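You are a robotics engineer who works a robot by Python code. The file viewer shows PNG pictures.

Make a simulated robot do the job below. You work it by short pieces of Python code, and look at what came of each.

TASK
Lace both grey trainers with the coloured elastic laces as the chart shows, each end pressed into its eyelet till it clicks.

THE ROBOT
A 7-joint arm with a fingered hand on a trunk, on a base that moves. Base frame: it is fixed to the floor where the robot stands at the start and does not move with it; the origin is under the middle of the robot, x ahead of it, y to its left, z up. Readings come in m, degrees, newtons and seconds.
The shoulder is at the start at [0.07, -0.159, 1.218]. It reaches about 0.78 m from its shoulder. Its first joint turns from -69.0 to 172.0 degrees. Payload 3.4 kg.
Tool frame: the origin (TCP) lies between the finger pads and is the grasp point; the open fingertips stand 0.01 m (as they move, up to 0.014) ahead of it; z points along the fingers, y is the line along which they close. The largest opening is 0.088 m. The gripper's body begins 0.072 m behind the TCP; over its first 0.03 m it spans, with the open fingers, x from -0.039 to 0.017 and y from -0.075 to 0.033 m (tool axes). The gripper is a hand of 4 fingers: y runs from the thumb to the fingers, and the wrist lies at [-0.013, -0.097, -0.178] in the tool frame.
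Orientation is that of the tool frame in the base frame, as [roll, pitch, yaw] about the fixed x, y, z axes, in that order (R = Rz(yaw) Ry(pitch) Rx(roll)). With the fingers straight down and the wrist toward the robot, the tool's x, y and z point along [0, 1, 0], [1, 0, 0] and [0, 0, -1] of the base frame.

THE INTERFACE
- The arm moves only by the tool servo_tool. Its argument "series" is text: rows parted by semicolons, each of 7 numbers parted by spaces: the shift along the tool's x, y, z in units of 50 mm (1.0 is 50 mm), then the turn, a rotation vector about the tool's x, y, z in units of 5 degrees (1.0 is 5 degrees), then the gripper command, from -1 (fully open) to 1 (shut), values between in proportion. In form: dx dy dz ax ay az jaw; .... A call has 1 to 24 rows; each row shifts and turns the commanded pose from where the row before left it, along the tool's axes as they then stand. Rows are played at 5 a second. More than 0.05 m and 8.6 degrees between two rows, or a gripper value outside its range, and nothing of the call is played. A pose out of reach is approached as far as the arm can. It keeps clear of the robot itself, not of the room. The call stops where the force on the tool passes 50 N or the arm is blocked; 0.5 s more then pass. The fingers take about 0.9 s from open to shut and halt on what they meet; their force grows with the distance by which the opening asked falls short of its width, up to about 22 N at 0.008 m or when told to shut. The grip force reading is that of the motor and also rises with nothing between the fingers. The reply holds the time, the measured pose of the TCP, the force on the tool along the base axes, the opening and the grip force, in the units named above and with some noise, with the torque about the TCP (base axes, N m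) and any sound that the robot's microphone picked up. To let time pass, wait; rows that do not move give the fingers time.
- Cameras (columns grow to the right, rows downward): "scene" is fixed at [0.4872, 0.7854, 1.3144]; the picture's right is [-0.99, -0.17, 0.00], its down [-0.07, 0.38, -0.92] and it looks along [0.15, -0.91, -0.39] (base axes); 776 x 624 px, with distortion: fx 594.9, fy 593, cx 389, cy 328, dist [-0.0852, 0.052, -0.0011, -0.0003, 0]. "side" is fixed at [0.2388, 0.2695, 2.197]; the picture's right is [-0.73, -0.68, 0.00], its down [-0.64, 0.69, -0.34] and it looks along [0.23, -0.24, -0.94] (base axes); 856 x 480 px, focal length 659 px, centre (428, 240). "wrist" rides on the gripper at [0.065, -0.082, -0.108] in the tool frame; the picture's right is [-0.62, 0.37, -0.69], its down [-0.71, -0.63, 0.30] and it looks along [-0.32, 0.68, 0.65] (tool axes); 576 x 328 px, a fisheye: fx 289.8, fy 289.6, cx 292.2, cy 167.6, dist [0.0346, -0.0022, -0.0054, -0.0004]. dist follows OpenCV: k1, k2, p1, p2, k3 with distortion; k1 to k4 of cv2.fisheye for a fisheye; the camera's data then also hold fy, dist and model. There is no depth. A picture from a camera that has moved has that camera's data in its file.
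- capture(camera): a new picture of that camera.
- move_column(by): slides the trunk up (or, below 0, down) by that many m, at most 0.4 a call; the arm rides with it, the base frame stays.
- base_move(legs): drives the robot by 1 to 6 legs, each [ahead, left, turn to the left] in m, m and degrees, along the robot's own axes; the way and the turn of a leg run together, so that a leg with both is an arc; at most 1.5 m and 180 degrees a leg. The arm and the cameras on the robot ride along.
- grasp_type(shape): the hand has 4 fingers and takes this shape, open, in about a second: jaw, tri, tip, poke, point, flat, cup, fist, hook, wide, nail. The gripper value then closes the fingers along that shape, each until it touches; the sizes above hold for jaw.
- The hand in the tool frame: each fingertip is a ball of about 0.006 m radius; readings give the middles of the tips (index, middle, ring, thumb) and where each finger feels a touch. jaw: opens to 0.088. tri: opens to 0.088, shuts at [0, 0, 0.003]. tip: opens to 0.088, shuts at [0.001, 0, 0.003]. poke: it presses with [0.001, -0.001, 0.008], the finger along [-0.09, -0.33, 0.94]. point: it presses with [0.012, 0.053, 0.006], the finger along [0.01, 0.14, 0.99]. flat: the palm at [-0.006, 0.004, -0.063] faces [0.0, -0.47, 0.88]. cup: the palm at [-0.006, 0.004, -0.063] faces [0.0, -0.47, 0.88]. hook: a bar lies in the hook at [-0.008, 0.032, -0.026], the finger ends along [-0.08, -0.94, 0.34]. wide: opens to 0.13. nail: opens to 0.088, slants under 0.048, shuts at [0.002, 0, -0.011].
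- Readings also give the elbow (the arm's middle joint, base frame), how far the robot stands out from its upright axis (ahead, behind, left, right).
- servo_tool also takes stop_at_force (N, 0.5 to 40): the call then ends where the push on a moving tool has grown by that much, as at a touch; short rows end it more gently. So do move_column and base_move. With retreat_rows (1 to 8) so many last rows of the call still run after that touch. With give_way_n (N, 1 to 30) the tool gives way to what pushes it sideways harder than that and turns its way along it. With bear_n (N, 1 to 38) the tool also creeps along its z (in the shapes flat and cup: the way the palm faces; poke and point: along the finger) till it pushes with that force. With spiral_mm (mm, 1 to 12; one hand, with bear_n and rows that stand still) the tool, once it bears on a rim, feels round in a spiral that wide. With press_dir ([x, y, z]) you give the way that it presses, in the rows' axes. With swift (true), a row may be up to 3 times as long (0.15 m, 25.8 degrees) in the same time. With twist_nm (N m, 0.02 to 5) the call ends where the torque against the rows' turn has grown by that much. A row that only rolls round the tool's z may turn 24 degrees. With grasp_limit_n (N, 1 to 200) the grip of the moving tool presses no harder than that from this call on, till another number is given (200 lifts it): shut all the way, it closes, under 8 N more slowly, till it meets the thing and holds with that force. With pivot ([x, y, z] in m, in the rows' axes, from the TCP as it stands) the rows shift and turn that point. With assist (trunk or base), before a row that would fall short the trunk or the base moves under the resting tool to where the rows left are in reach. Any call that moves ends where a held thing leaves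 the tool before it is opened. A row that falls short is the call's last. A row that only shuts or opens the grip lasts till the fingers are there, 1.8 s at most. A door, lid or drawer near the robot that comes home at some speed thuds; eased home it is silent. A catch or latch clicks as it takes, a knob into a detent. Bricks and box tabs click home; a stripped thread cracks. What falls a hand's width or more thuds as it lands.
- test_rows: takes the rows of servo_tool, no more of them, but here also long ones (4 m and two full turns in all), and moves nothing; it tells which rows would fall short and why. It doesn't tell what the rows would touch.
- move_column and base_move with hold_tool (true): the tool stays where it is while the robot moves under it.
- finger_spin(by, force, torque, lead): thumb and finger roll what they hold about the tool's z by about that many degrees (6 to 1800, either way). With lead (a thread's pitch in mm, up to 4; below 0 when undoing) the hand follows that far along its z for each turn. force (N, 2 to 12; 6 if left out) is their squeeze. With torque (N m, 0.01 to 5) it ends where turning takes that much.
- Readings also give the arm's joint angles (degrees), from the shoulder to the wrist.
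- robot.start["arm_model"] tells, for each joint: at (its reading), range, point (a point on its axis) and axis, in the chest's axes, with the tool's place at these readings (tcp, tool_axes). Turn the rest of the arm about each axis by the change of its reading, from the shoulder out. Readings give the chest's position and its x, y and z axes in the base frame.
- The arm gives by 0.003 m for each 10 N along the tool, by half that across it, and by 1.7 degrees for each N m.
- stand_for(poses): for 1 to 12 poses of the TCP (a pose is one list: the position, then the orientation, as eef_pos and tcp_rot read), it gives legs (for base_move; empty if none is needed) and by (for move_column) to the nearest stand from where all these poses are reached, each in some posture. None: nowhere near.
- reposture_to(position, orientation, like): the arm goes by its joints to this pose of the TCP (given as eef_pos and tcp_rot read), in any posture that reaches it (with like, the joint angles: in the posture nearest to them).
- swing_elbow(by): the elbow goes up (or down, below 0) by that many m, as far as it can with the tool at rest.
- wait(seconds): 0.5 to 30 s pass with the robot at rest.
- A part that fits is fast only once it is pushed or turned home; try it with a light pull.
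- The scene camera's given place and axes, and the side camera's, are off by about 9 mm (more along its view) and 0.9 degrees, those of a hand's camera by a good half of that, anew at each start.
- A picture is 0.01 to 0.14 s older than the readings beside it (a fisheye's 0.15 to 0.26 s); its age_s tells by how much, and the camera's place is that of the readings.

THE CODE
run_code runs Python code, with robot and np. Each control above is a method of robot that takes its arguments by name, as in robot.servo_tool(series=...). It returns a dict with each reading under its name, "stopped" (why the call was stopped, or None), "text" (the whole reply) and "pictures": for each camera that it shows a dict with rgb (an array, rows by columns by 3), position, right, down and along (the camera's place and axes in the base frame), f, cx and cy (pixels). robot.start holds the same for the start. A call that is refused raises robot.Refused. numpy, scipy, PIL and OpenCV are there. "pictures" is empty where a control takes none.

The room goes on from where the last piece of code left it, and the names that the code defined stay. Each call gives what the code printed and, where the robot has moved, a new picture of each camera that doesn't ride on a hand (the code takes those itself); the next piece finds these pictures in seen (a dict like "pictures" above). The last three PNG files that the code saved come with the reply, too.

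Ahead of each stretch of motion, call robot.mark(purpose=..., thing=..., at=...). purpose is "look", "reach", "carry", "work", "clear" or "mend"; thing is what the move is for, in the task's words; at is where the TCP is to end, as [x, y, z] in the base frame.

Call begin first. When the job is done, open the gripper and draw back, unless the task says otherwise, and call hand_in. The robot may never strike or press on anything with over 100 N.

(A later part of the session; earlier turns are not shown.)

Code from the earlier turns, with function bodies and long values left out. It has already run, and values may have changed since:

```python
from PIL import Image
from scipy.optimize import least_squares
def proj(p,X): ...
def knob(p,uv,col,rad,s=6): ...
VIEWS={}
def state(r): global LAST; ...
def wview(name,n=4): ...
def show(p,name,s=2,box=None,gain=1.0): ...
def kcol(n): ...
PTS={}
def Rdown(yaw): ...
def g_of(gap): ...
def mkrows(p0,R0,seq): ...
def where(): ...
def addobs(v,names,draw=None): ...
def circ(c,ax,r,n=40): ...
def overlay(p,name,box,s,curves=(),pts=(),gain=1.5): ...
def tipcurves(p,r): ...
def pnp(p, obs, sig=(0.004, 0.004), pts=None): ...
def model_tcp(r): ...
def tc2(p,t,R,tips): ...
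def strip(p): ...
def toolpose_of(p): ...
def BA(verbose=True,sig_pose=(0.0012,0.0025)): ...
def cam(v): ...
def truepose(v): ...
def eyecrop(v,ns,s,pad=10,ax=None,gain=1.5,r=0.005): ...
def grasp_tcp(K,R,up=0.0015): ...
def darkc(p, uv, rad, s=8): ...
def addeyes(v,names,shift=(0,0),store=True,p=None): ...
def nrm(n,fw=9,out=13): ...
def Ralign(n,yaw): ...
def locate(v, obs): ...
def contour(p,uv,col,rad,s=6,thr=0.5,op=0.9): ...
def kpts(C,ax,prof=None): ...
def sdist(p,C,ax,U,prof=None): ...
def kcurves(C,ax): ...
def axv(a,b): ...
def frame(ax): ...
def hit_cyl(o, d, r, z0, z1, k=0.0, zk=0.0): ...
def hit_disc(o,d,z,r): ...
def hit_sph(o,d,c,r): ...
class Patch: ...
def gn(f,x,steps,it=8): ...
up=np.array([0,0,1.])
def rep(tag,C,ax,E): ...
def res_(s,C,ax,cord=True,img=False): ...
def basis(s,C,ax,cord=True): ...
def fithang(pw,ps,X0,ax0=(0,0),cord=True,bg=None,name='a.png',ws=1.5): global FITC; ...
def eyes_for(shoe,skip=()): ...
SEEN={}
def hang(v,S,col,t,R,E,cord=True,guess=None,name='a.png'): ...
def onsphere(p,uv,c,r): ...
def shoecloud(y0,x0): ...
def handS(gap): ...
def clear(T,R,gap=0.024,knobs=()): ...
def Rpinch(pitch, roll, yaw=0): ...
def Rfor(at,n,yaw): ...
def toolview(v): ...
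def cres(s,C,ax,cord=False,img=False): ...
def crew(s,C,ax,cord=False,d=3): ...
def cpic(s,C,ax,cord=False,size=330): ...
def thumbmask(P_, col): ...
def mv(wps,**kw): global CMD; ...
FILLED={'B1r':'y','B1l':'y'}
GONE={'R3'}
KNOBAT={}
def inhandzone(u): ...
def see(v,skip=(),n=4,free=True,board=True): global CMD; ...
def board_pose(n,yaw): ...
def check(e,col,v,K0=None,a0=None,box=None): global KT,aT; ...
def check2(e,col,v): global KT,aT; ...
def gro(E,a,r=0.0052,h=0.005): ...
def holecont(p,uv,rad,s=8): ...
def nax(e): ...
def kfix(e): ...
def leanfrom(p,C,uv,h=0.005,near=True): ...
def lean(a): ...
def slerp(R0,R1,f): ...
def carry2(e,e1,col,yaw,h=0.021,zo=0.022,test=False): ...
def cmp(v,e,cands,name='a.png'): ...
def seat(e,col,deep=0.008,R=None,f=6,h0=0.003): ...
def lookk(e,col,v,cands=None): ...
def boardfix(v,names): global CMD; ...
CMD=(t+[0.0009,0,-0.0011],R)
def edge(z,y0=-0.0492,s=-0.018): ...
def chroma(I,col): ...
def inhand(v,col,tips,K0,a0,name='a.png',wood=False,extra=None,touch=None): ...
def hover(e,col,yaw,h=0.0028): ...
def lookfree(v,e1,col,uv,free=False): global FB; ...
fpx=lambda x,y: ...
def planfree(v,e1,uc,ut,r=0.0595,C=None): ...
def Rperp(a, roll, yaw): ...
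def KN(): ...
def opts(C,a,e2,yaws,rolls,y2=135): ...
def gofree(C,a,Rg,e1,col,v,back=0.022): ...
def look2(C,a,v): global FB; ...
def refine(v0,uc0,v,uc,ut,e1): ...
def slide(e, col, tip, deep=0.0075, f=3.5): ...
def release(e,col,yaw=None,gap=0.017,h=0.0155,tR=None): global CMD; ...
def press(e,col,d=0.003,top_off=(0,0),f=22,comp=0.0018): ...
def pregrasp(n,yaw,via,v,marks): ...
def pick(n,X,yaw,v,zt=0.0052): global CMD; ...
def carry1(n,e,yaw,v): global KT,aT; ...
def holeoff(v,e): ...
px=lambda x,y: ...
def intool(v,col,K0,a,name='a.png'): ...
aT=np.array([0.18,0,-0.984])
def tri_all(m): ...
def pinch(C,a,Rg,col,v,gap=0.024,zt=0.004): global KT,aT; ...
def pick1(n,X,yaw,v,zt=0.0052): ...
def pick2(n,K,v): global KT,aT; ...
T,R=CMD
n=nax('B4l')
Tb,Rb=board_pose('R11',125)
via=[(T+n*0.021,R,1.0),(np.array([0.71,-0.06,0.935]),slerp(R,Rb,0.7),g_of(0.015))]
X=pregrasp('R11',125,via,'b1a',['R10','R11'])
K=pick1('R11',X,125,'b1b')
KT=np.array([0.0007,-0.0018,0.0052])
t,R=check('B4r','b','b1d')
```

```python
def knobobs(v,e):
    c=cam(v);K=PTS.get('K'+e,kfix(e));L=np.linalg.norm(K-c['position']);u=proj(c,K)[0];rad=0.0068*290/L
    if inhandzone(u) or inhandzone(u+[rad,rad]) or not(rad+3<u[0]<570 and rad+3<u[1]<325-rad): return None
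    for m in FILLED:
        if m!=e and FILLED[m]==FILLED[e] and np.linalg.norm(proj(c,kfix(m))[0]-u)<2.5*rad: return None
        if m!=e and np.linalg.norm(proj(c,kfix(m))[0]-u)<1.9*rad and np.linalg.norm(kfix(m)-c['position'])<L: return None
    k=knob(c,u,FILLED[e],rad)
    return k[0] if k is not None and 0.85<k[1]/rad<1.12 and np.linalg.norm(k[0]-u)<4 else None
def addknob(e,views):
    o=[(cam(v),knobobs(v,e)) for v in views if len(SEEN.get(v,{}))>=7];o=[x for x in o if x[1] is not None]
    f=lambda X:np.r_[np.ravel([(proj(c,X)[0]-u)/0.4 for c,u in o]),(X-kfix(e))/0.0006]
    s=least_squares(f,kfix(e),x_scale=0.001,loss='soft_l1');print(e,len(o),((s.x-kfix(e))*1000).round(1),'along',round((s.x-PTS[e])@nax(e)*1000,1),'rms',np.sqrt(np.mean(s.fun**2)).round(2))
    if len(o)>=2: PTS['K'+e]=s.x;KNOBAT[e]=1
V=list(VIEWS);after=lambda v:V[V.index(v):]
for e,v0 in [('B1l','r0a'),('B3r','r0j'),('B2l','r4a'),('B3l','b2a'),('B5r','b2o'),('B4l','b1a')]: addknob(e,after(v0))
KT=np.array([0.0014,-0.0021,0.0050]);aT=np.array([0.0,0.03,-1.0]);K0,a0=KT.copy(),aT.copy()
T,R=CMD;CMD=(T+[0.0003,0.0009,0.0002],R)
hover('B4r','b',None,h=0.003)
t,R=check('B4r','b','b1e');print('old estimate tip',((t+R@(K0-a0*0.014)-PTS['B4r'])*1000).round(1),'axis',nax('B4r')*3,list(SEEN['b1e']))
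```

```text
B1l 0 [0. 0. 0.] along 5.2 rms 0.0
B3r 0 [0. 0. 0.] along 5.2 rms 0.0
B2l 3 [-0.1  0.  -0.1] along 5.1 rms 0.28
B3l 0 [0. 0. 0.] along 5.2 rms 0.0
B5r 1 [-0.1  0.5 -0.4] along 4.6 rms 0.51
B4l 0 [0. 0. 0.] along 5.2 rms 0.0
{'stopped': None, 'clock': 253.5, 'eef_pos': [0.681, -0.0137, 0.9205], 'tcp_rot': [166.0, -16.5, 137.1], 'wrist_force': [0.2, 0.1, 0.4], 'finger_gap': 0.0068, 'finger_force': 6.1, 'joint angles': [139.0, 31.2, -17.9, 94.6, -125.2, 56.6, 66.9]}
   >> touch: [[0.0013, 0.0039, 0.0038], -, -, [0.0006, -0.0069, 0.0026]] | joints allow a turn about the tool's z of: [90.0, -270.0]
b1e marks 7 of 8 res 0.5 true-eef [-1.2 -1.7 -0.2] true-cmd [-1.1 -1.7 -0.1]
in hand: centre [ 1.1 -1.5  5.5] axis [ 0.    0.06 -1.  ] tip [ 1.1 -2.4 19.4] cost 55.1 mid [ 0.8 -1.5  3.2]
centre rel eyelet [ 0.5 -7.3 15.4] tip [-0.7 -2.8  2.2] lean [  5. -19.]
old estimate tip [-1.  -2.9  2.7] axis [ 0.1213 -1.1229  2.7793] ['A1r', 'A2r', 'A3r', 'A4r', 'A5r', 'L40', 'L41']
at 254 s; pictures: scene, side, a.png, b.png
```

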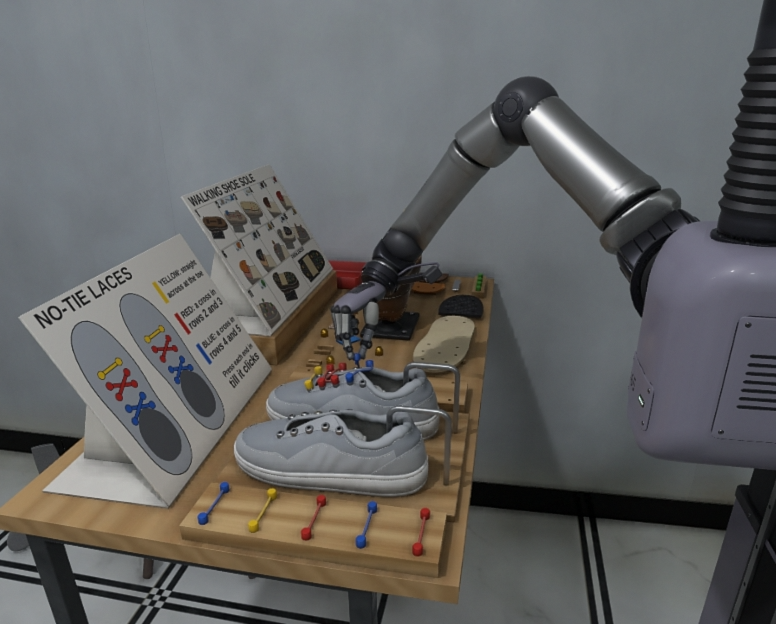

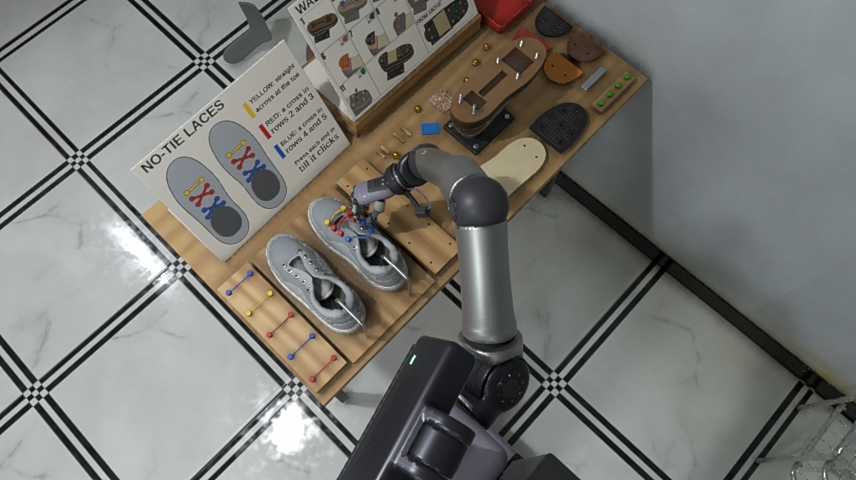

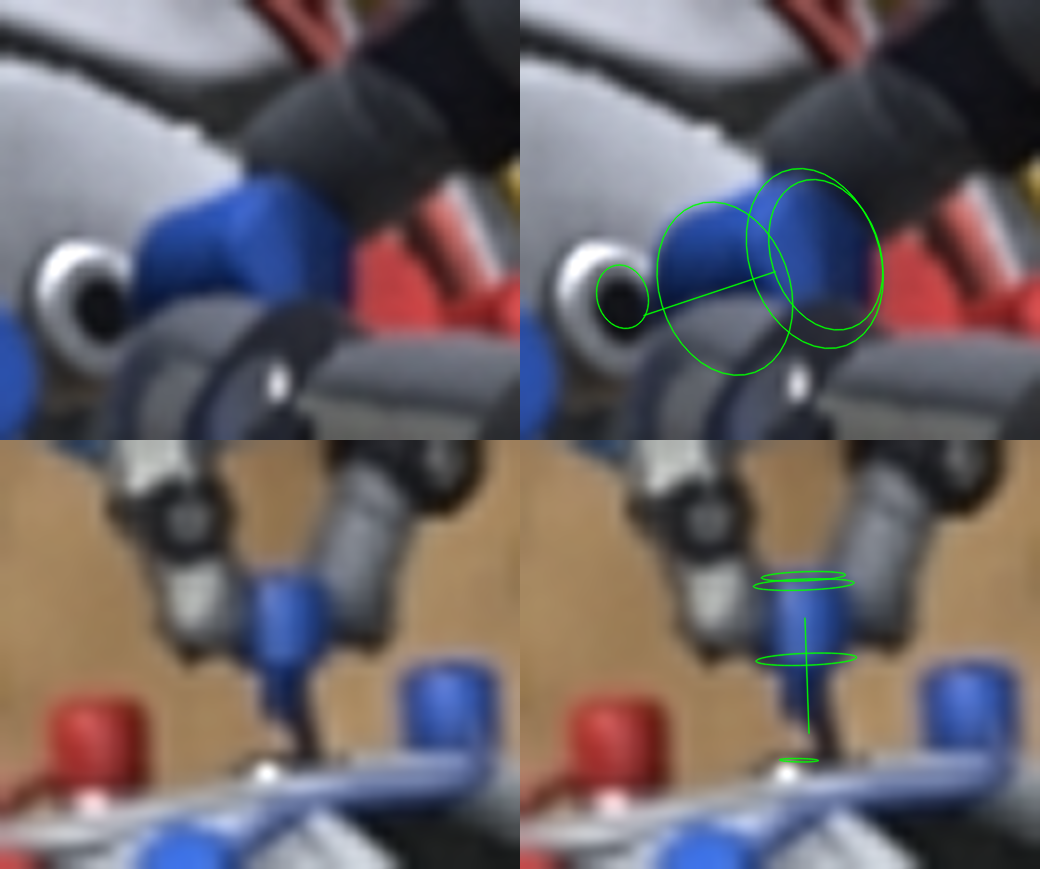

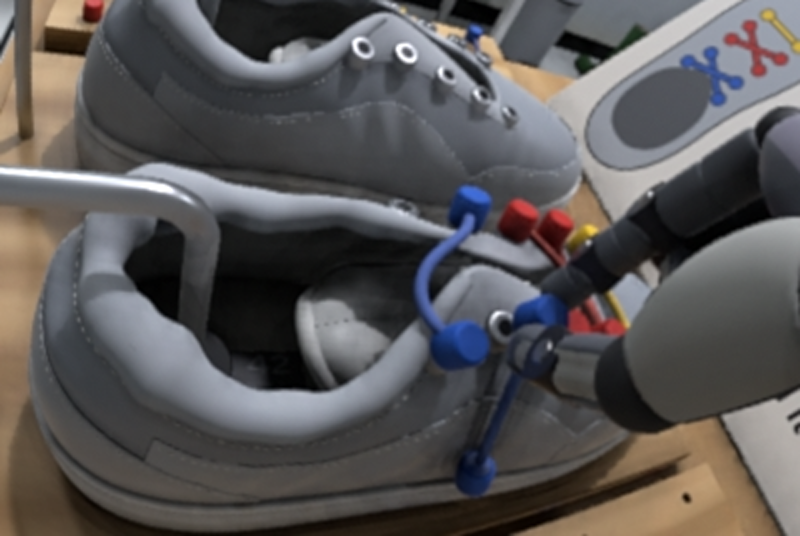

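```python
slide('B4r','b',(-0.5,-2.0,2.7),deep=0.0075,f=3)
t,R=check2('B4r','b','b1f')
```

```text
{'stopped': "stopped in row 5: the force on the tool changed by as much as was asked; the commanded pose now lies on the row's line, as far along as the tool got", 'clock': 255.1, 'eef_pos': [0.6809, -0.012, 0.9154], 'tcp_rot': [165.8, -16.6, 137.3], 'wrist_force': [-1.3, -0.7, -0.3], 'finger_gap': 0.0067, 'finger_force': 5.8, 'joint angles': [137.9, 31.2, -17.3, 94.6, -124.6, 56.0, 66.1]}
   >> touch: [[0.0013, 0.004, 0.0035], -, -, [0.0004, -0.0072, 0.003]] | joints allow a turn about the tool's z of: [90.0, -270.0] | stopped in row 5: the force on the tool changed by as much as was asked; the commanded pose now lies on the row's line, as far along as the tool got
tip by reading [-0.6 -0.3 -2.4] [[0.0015, 0.0081, 0.0042], [-0.007, -0.0012, -0.049], [-0.0209, -0.0051, -0.0546], [0.0008, -0.0122, 0.0016]]
b1f marks 6 of 8 res 0.24 true-eef [ 0.6  0.3 -1.2] true-cmd [ 0.6  0.3 -1.2]
in hand: centre [ 1.2 -1.5  5.2] axis [-0.01  0.06 -1.  ] tip [ 1.3 -2.4 19.2] cost 48.7 mid [ 0.7 -1.6  3.3]
centre rel eyelet [ 2.2 -3.7  9.6] along 10.3 tip [ 1.   0.9 -3.6] lean [  5. -19.]
at 255 s; pictures: scene, side, a.png, b.png
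```

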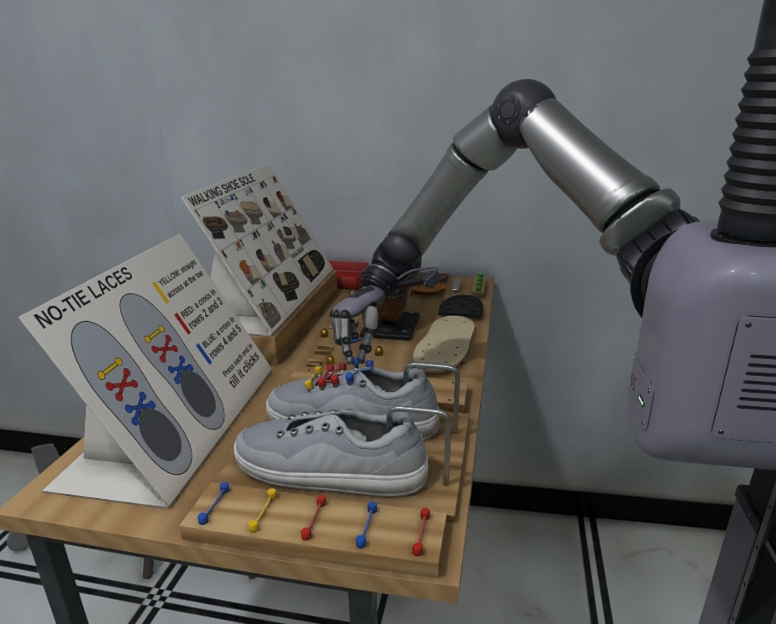

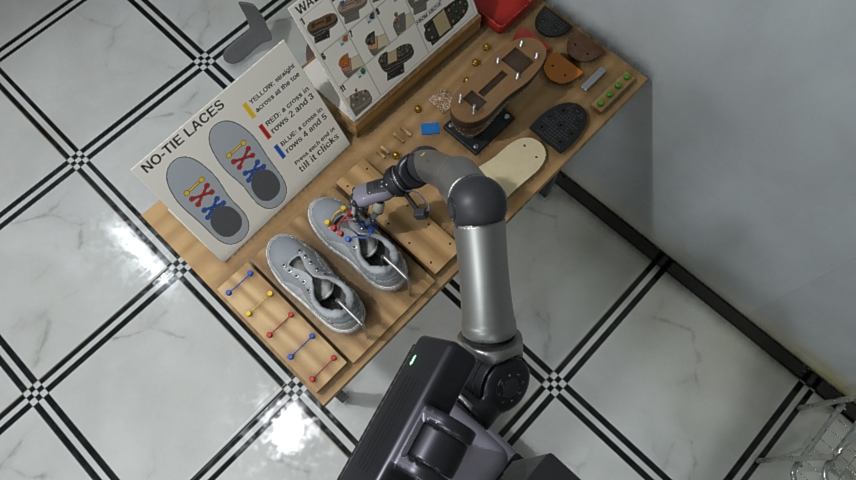

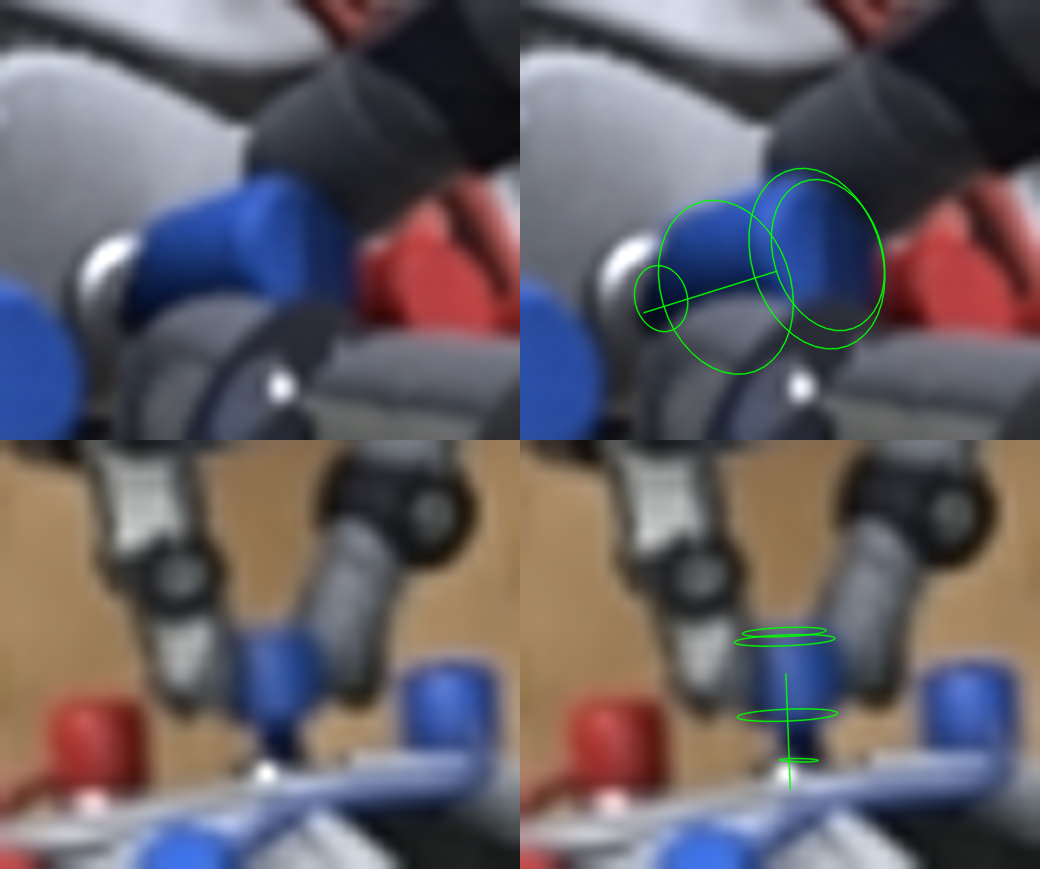

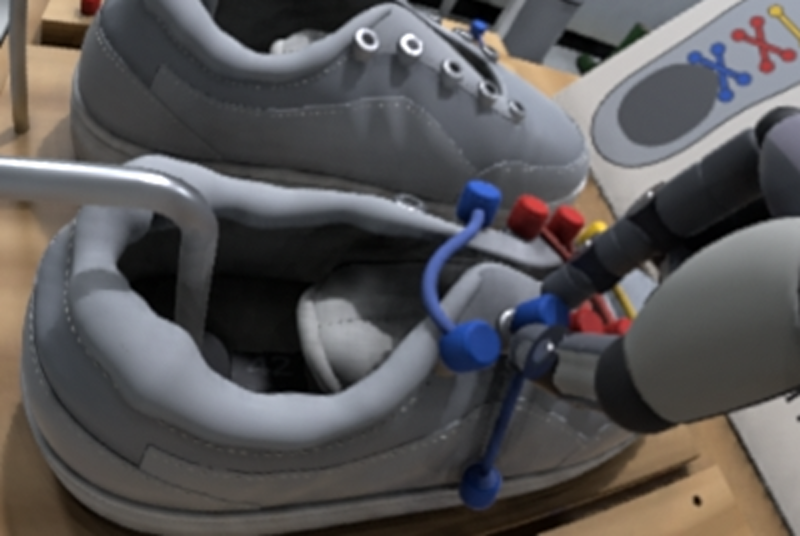

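```python
release('B4r','b',135,tR=(t+[-0.0008,0,0.0003],R))
lookk('B4r','b','b1g')
```

```text
{'stopped': None, 'clock': 256.7, 'eef_pos': [0.6826, -0.0107, 0.9153], 'tcp_rot': [165.9, -16.6, 137.1], 'wrist_force': [-0.5, -0.3, 0.3], 'finger_gap': 0.0147, 'finger_force': 0.1, 'joint angles': [138.0, 31.2, -17.4, 94.6, -124.5, 56.0, 66.1]}
   >> joints allow a turn about the tool's z of: [90.0, -270.0]
{'stopped': None, 'clock': 257.9, 'eef_pos': [0.6798, -0.0171, 0.9282], 'tcp_rot': [165.4, -17.1, 137.3], 'wrist_force': [0.0, 0.1, 0.2], 'finger_gap': 0.013, 'finger_force': 0.0, 'joint angles': [139.7, 30.8, -19.0, 94.3, -125.2, 58.2, 67.6]}
   >> joints allow a turn about the tool's z of: [90.0, -270.0]
{'stopped': None, 'clock': 259.1, 'eef_pos': [0.6798, -0.0172, 0.9283], 'tcp_rot': [165.4, -17.1, 137.3], 'wrist_force': [0.4, 0.8, -0.6], 'finger_gap': 0.0, 'finger_force': 6.0, 'joint angles': [139.7, 30.8, -19.0, 94.3, -125.2, 58.2, 67.6]}
   >> mean force: [0.0, 0.15, -0.06] | joints allow a turn about the tool's z of: [90.0, -270.0]
[[0.0033, 0.0029, 0.0029], [-0.0062, -0.0026, -0.042], [-0.0217, -0.0052, -0.0482], [-0.0005, -0.0044, 0.0014]]
b1g marks 7 of 8 res 0.89 true-eef [ 0.2 -0.  -0.3] true-cmd [0.7 0.  0.9]
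at 259 s; pictures: scene, side, b.png, a.png
```

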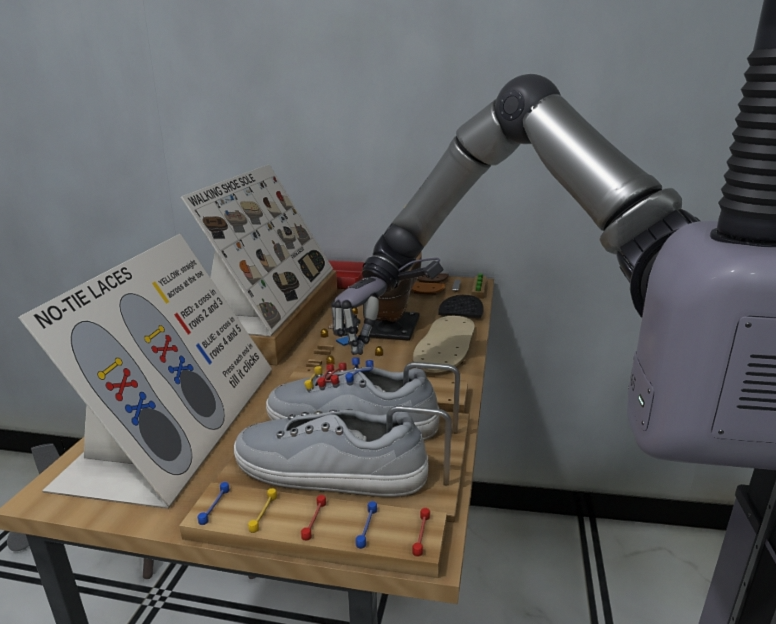

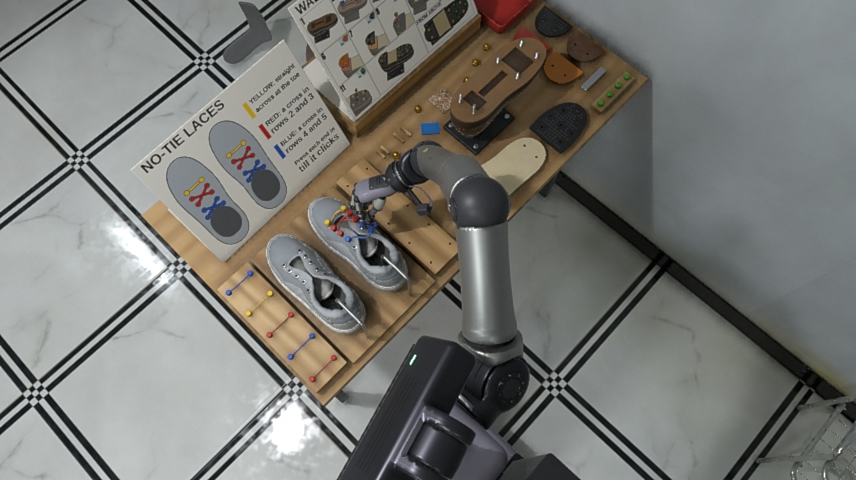

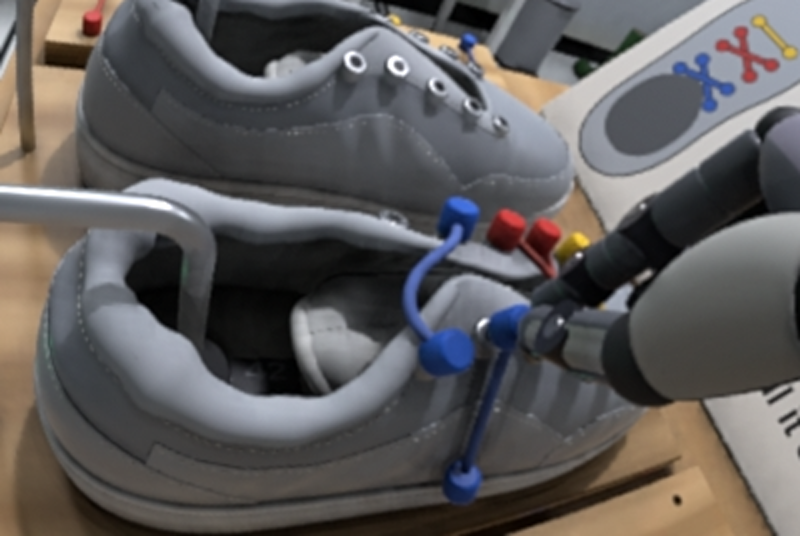

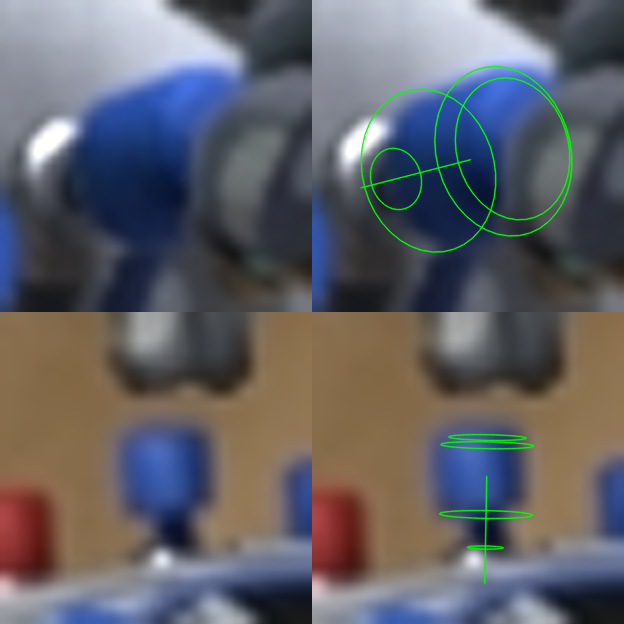

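```python
r=press('B4r','b',top_off=(1.0,-0.3),d=0.003,comp=0.0015)
t,R=see('b1h',free=False);show(VIEWS['b1h'],'b.png',2,(0,60,400,328),gain=1.3)
```

```text
{'stopped': None, 'clock': 261.1, 'eef_pos': [0.6788, -0.0116, 0.9171], 'tcp_rot': [165.0, -17.2, 137.2], 'wrist_force': [1.7, -5.1, 18.9], 'finger_gap': 0.0, 'finger_force': 6.1, 'joint angles': [138.0, 31.3, -17.9, 94.6, -123.8, 57.1, 65.8]}
   >> touch: [[0.001, 0.0027, 0.007], -, -, -] | joints allow a turn about the tool's z of: [100.0, -270.0] | heard: snap
TCP above eyelet 18.1 [[0.0027, 0.0012, 0.0033], [-0.0062, -0.0019, -0.048], [-0.0211, -0.0035, -0.0555], [-0.0005, -0.0044, 0.0014]]
b1h marks 7 of 8 res 0.55 true-eef [ 0.4 -0.8 -0.5] true-cmd [ 1.9 -0.7  7.1]
at 261 s; pictures: scene, side, b.png
```

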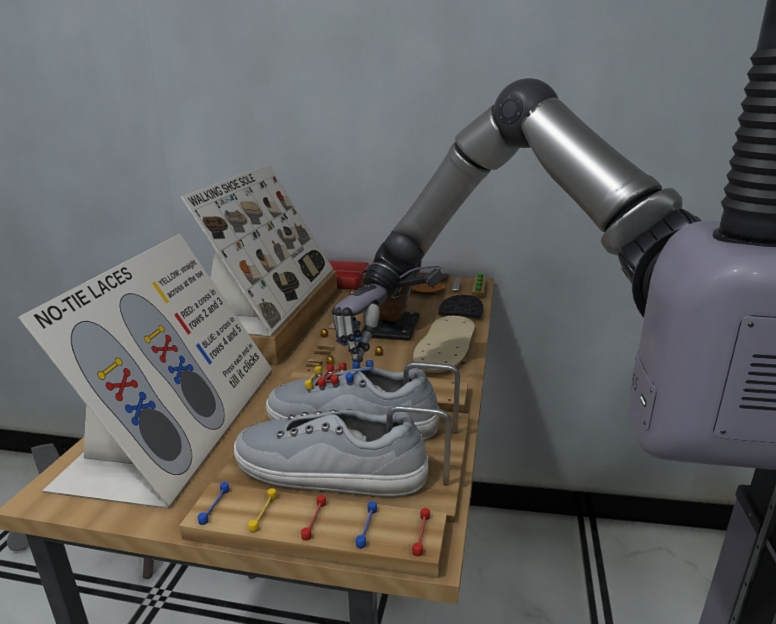

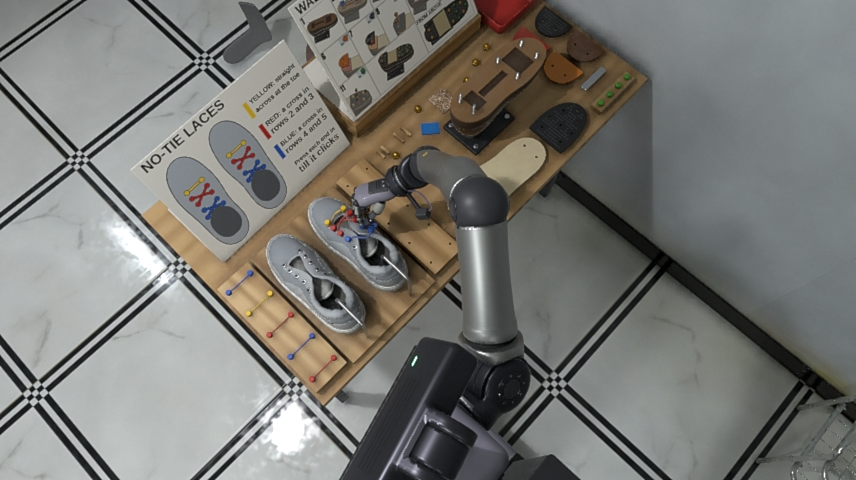

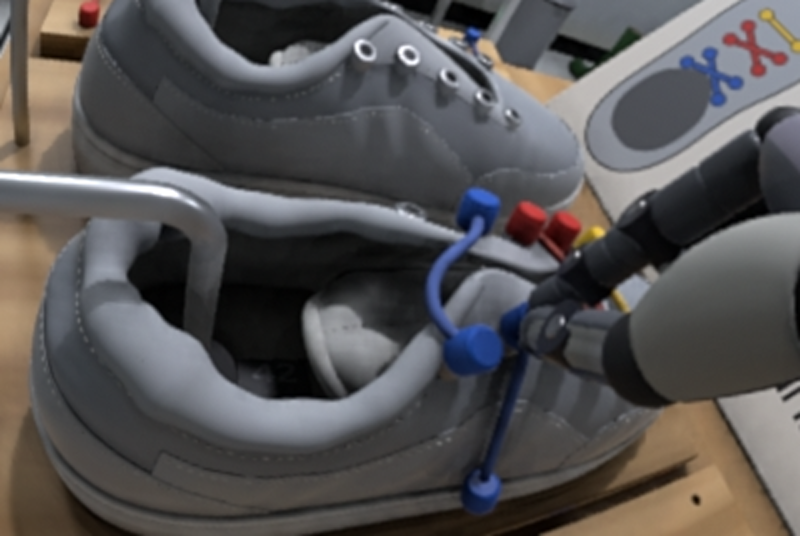

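```python
C,uc=lookfree('b1i','B4r','b',(240,306))
```

```text
b1i marks 6 of 7 res 0.27 true-eef [ 0.4 -1.  -0.5] true-cmd [ 1.8 -0.9  7.1]
(array([240.1662, 304.5131]), np.float64(10.66)) [ 0.6745 -0.0387  0.8535]
at 261 s; pictures: a.png
```

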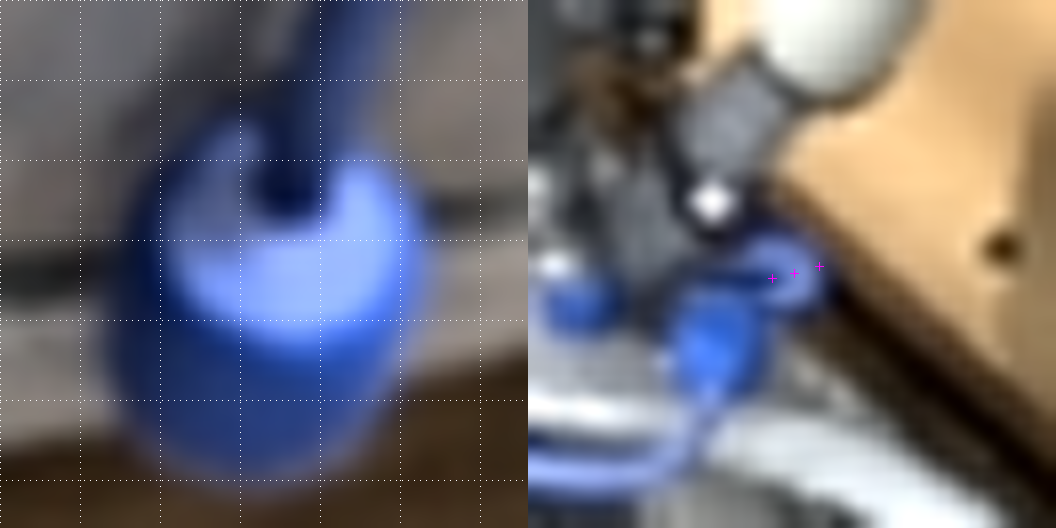

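```python
uc0=fpx(270,300);C,a=planfree('b1i','B4r',uc0,fpx(288,230),r=0.0605)
opts(C,a,'B5l',(-6,-2),(10,16),y2=130)
```

```text
[ 0.6751 -0.039   0.8525] lean [-9. 19.]
-6 10 pitch 11 {'itip': 4, 'idip': 6, 'ttip': 4, 'tip': 6} [ 0.47 -0.   -0.88] | {'itip': 3, 'ttip': 5}
-6 16 pitch 11 {'itip': 4, 'idip': 8, 'ttip': 4, 'tip': 8} [ 0.56 -0.   -0.83] | {'itip': 2, 'idip': 6, 'ttip': 5}
-2 10 pitch 10 {'itip': 3, 'idip': 5, 'ttip': 5, 'tip': 8} [ 0.48  0.   -0.88] | {'itip': 3, 'ttip': 4}
-2 16 pitch 10 {'itip': 3, 'idip': 6, 'ttip': 5} [ 0.57  0.   -0.82] | {'itip': 2, 'idip': 6, 'ttip': 5}
at 261 s; pictures: a.png
```

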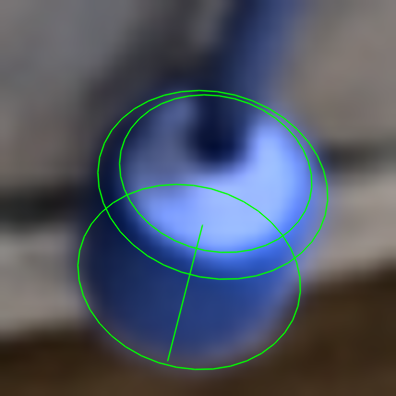

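```python
Rg=Rpinch(7,14,-1);print({k:x for k,x in clear(C-Rg@[0.0003,-0.001,0.004],Rg,0.024,KN()).items() if x<25});gofree(C,a,Rg,'B4r','b','b1j')
```

```text
{'itip': 3, 'idip': 5, 'ipip': 16, 'ttip': 6, 'tip': 10, 'tmcp': 23}
[('itip', 30), ('itip', 16)]
{'stopped': None, 'clock': 263.9, 'eef_pos': [0.6738, -0.048, 0.8766], 'tcp_rot': [173.0, -14.5, 90.6], 'wrist_force': [0.3, -0.3, 0.3], 'finger_gap': 0.0255, 'finger_force': 0.1, 'joint angles': [148.9, 38.9, -18.2, 116.7, -64.7, 18.9, 30.0]}
   >> joints allow a turn about the tool's z of: [230.0, 0.0]
b1j marks 0 of 1 res None true-eef [-0.7  0.1  0.1] true-cmd [ 0.2  0.6 -0.9]
at 264 s; pictures: scene, side, a.png, b.png
```

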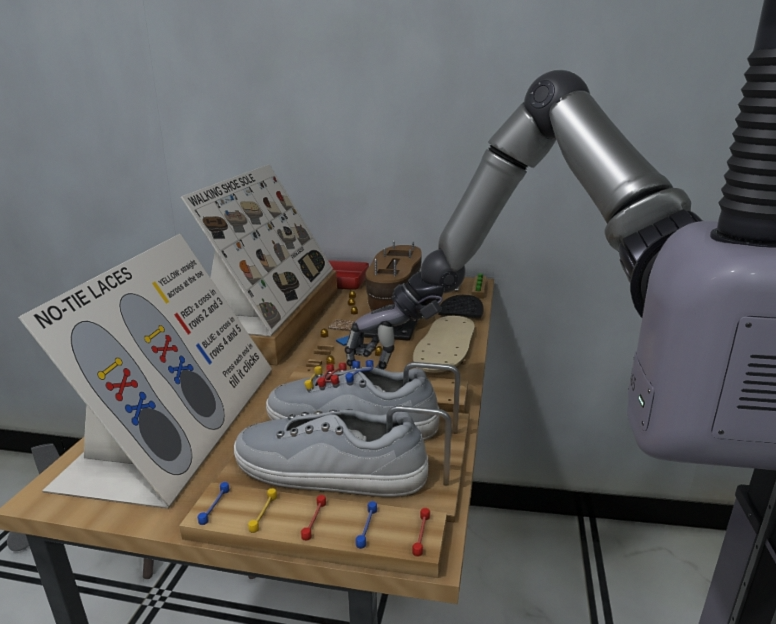

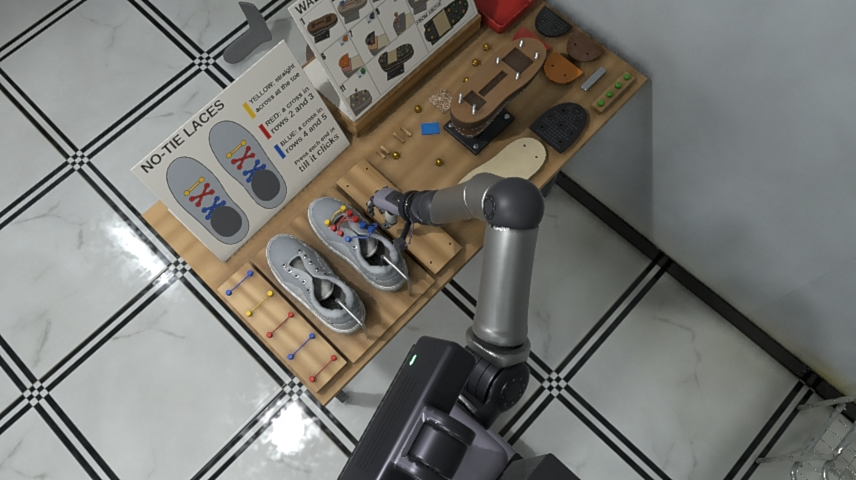

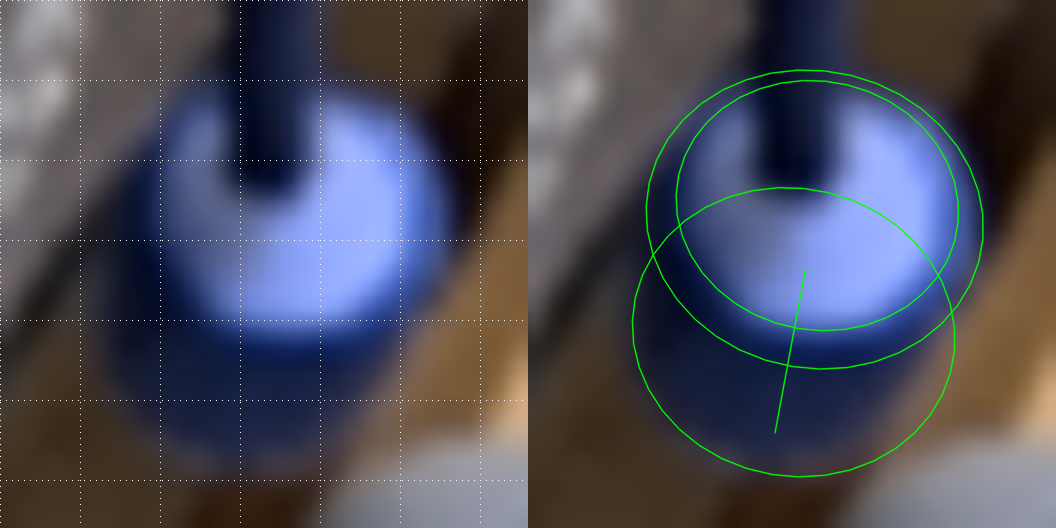

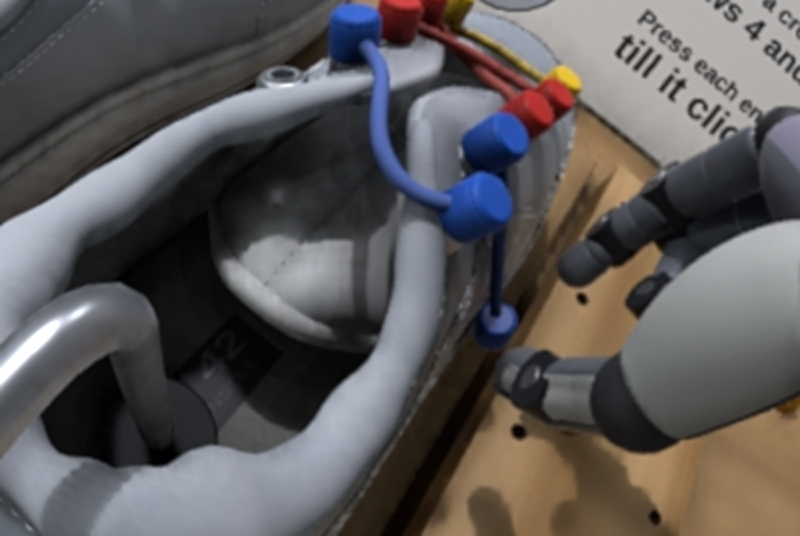

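```python
C,a=refine('b1i',uc0,'b1j',fpx(272,273),fpx(288,210),'B4r')
r=pinch(C,a,Rg,'b','b1k')
```

```text
tri [ 0.6752 -0.039   0.8521] [array([-0.1,  0.1]), array([ 0.1, -0.2])] cord 60.9 sphere [ 0.6744 -0.0388  0.853 ]
[ 0.6747 -0.0389  0.8525] [-9. 18.]
{'itip': 3, 'idip': 5, 'ttip': 6, 'tip': 10} [ 0.52 -0.04 -0.85]
{'stopped': None, 'clock': 265.1, 'eef_pos': [0.6746, -0.0382, 0.8592], 'tcp_rot': [172.9, -14.1, 90.6], 'wrist_force': [0.7, -0.3, 0.8], 'finger_gap': 0.025, 'finger_force': 0.0, 'joint angles': [142.8, 35.9, -16.5, 116.2, -58.2, 23.7, 26.0]}
   >> joints allow a turn about the tool's z of: [90.0, -310.0]
knob in tool [ 0.3 -1.   4. ]
{'stopped': None, 'clock': 266.7, 'eef_pos': [0.6744, -0.0383, 0.859], 'tcp_rot': [173.1, -14.0, 90.6], 'wrist_force': [-0.4, -1.1, -0.5], 'finger_gap': 0.0072, 'finger_force': 5.1, 'joint angles': [142.8, 35.9, -16.5, 116.2, -58.2, 23.7, 26.0]}
   >> mean force: [0.14, -0.35, 0.13] | touch: [[0.0008, 0.0038, 0.0044], -, -, [0.0001, -0.0082, 0.0035]] | joints allow a turn about the tool's z of: [90.0, -310.0]
[[0.001, 0.0084, 0.0029], [-0.0075, -0.0027, -0.0448], [-0.0211, -0.0043, -0.05], [0.0004, -0.0118, 0.0031]] dx 0
at 267 s; pictures: scene, side, b.png, a.png
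```

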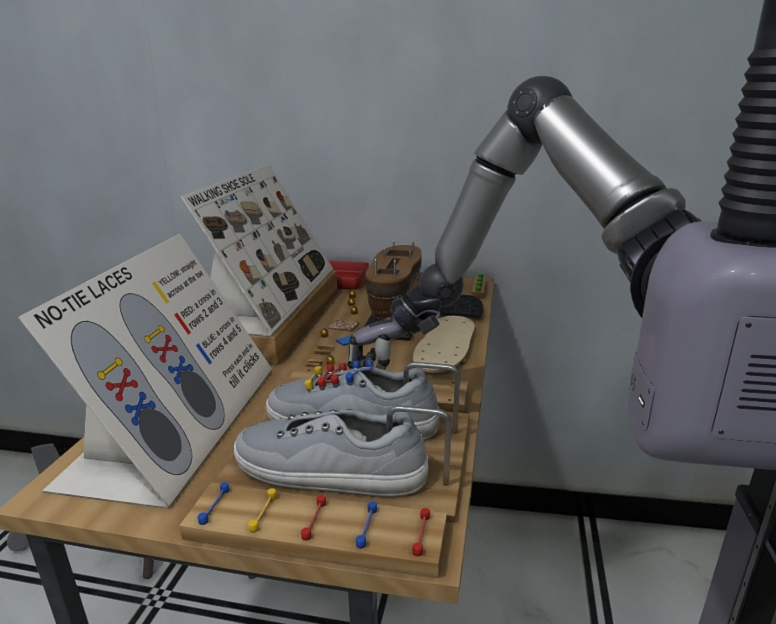

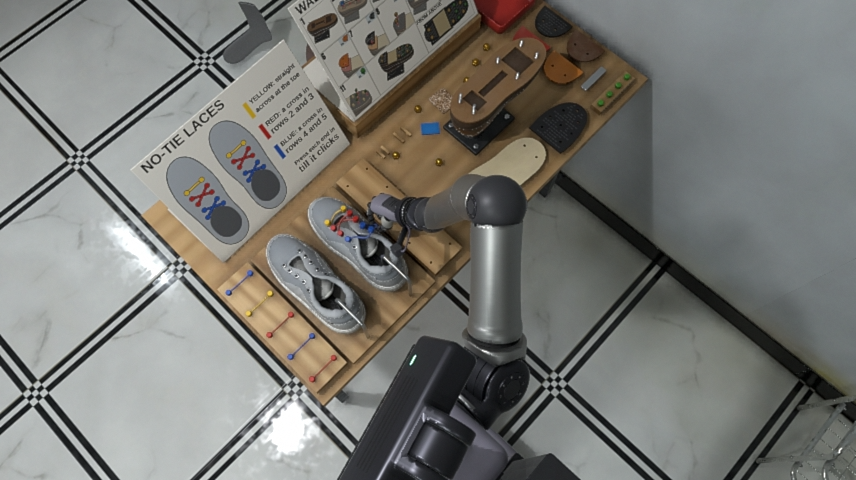

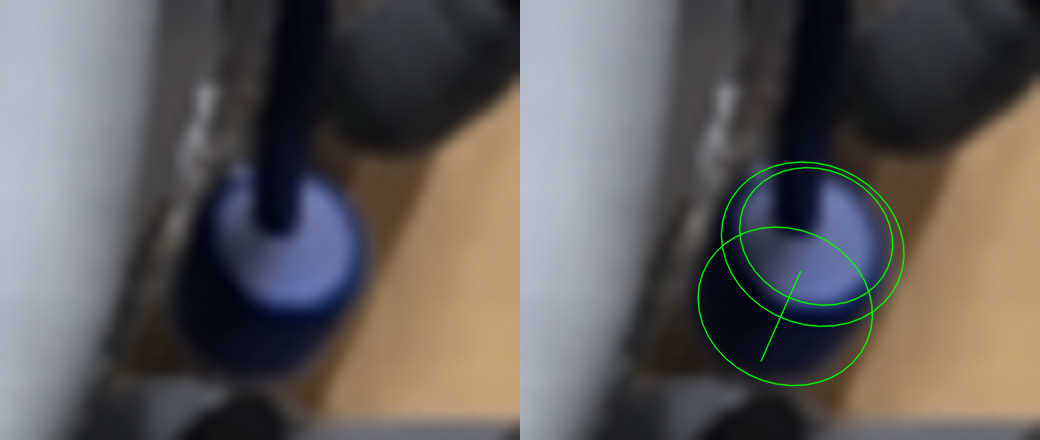

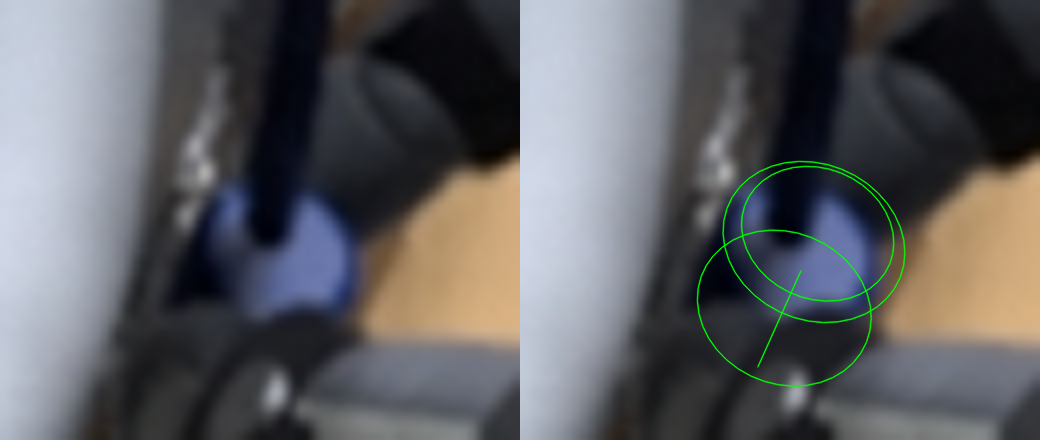

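```python
KT=np.array([-0.0002,-0.0018,0.0051]);aT=np.array([0.5,0,-0.866])
carry2('B5l','B4r','b',130,h=0.0195,zo=0.024)
t,R=check('B5l','b','b1l')
```

```text
cord [50, 36, 30, 54, 57] clear [('itip', 11), ('ttip', 21), ('itip', 17), ('itip', 10), ('itip', 9)]
every row is in reach
{'stopped': None, 'clock': 270.2, 'eef_pos': [0.6623, 0.0457, 0.9226], 'tcp_rot': [-163.1, -15.2, 118.5], 'wrist_force': [-0.3, -0.4, 0.6], 'finger_gap': 0.0069, 'finger_force': 6.3, 'joint angles': [140.5, 1.4, -19.1, 102.5, -128.3, 47.6, 100.0]}
   >> touch: [[0.001, 0.0047, 0.0036], -, -, [0.0016, -0.0087, 0.0036]] | joints allow a turn about the tool's z of: [30.0, -110.0]
[[0.0008, 0.0065, 0.0026], [-0.0063, -0.002, -0.0498], [-0.0214, -0.0033, -0.0545], [0.0004, -0.0118, 0.0031]]
b1l marks 14 of 16 res 0.49 true-eef [ 0.2 -1.1  0.3] true-cmd [-0.8 -0.5  0.6]
in hand: centre [ 0.3 -1.8  6.2] axis [ 0.48 -0.02 -0.88] tip [-6.4 -1.5 18.5] cost 17.5 mid [ 1.7 -2.   3.6]
centre rel eyelet [ 0.5  7.  17.8] tip [-0.9  2.5  4.6] lean [ 6. 19.]
at 270 s; pictures: scene, side, a.png, b.png
```

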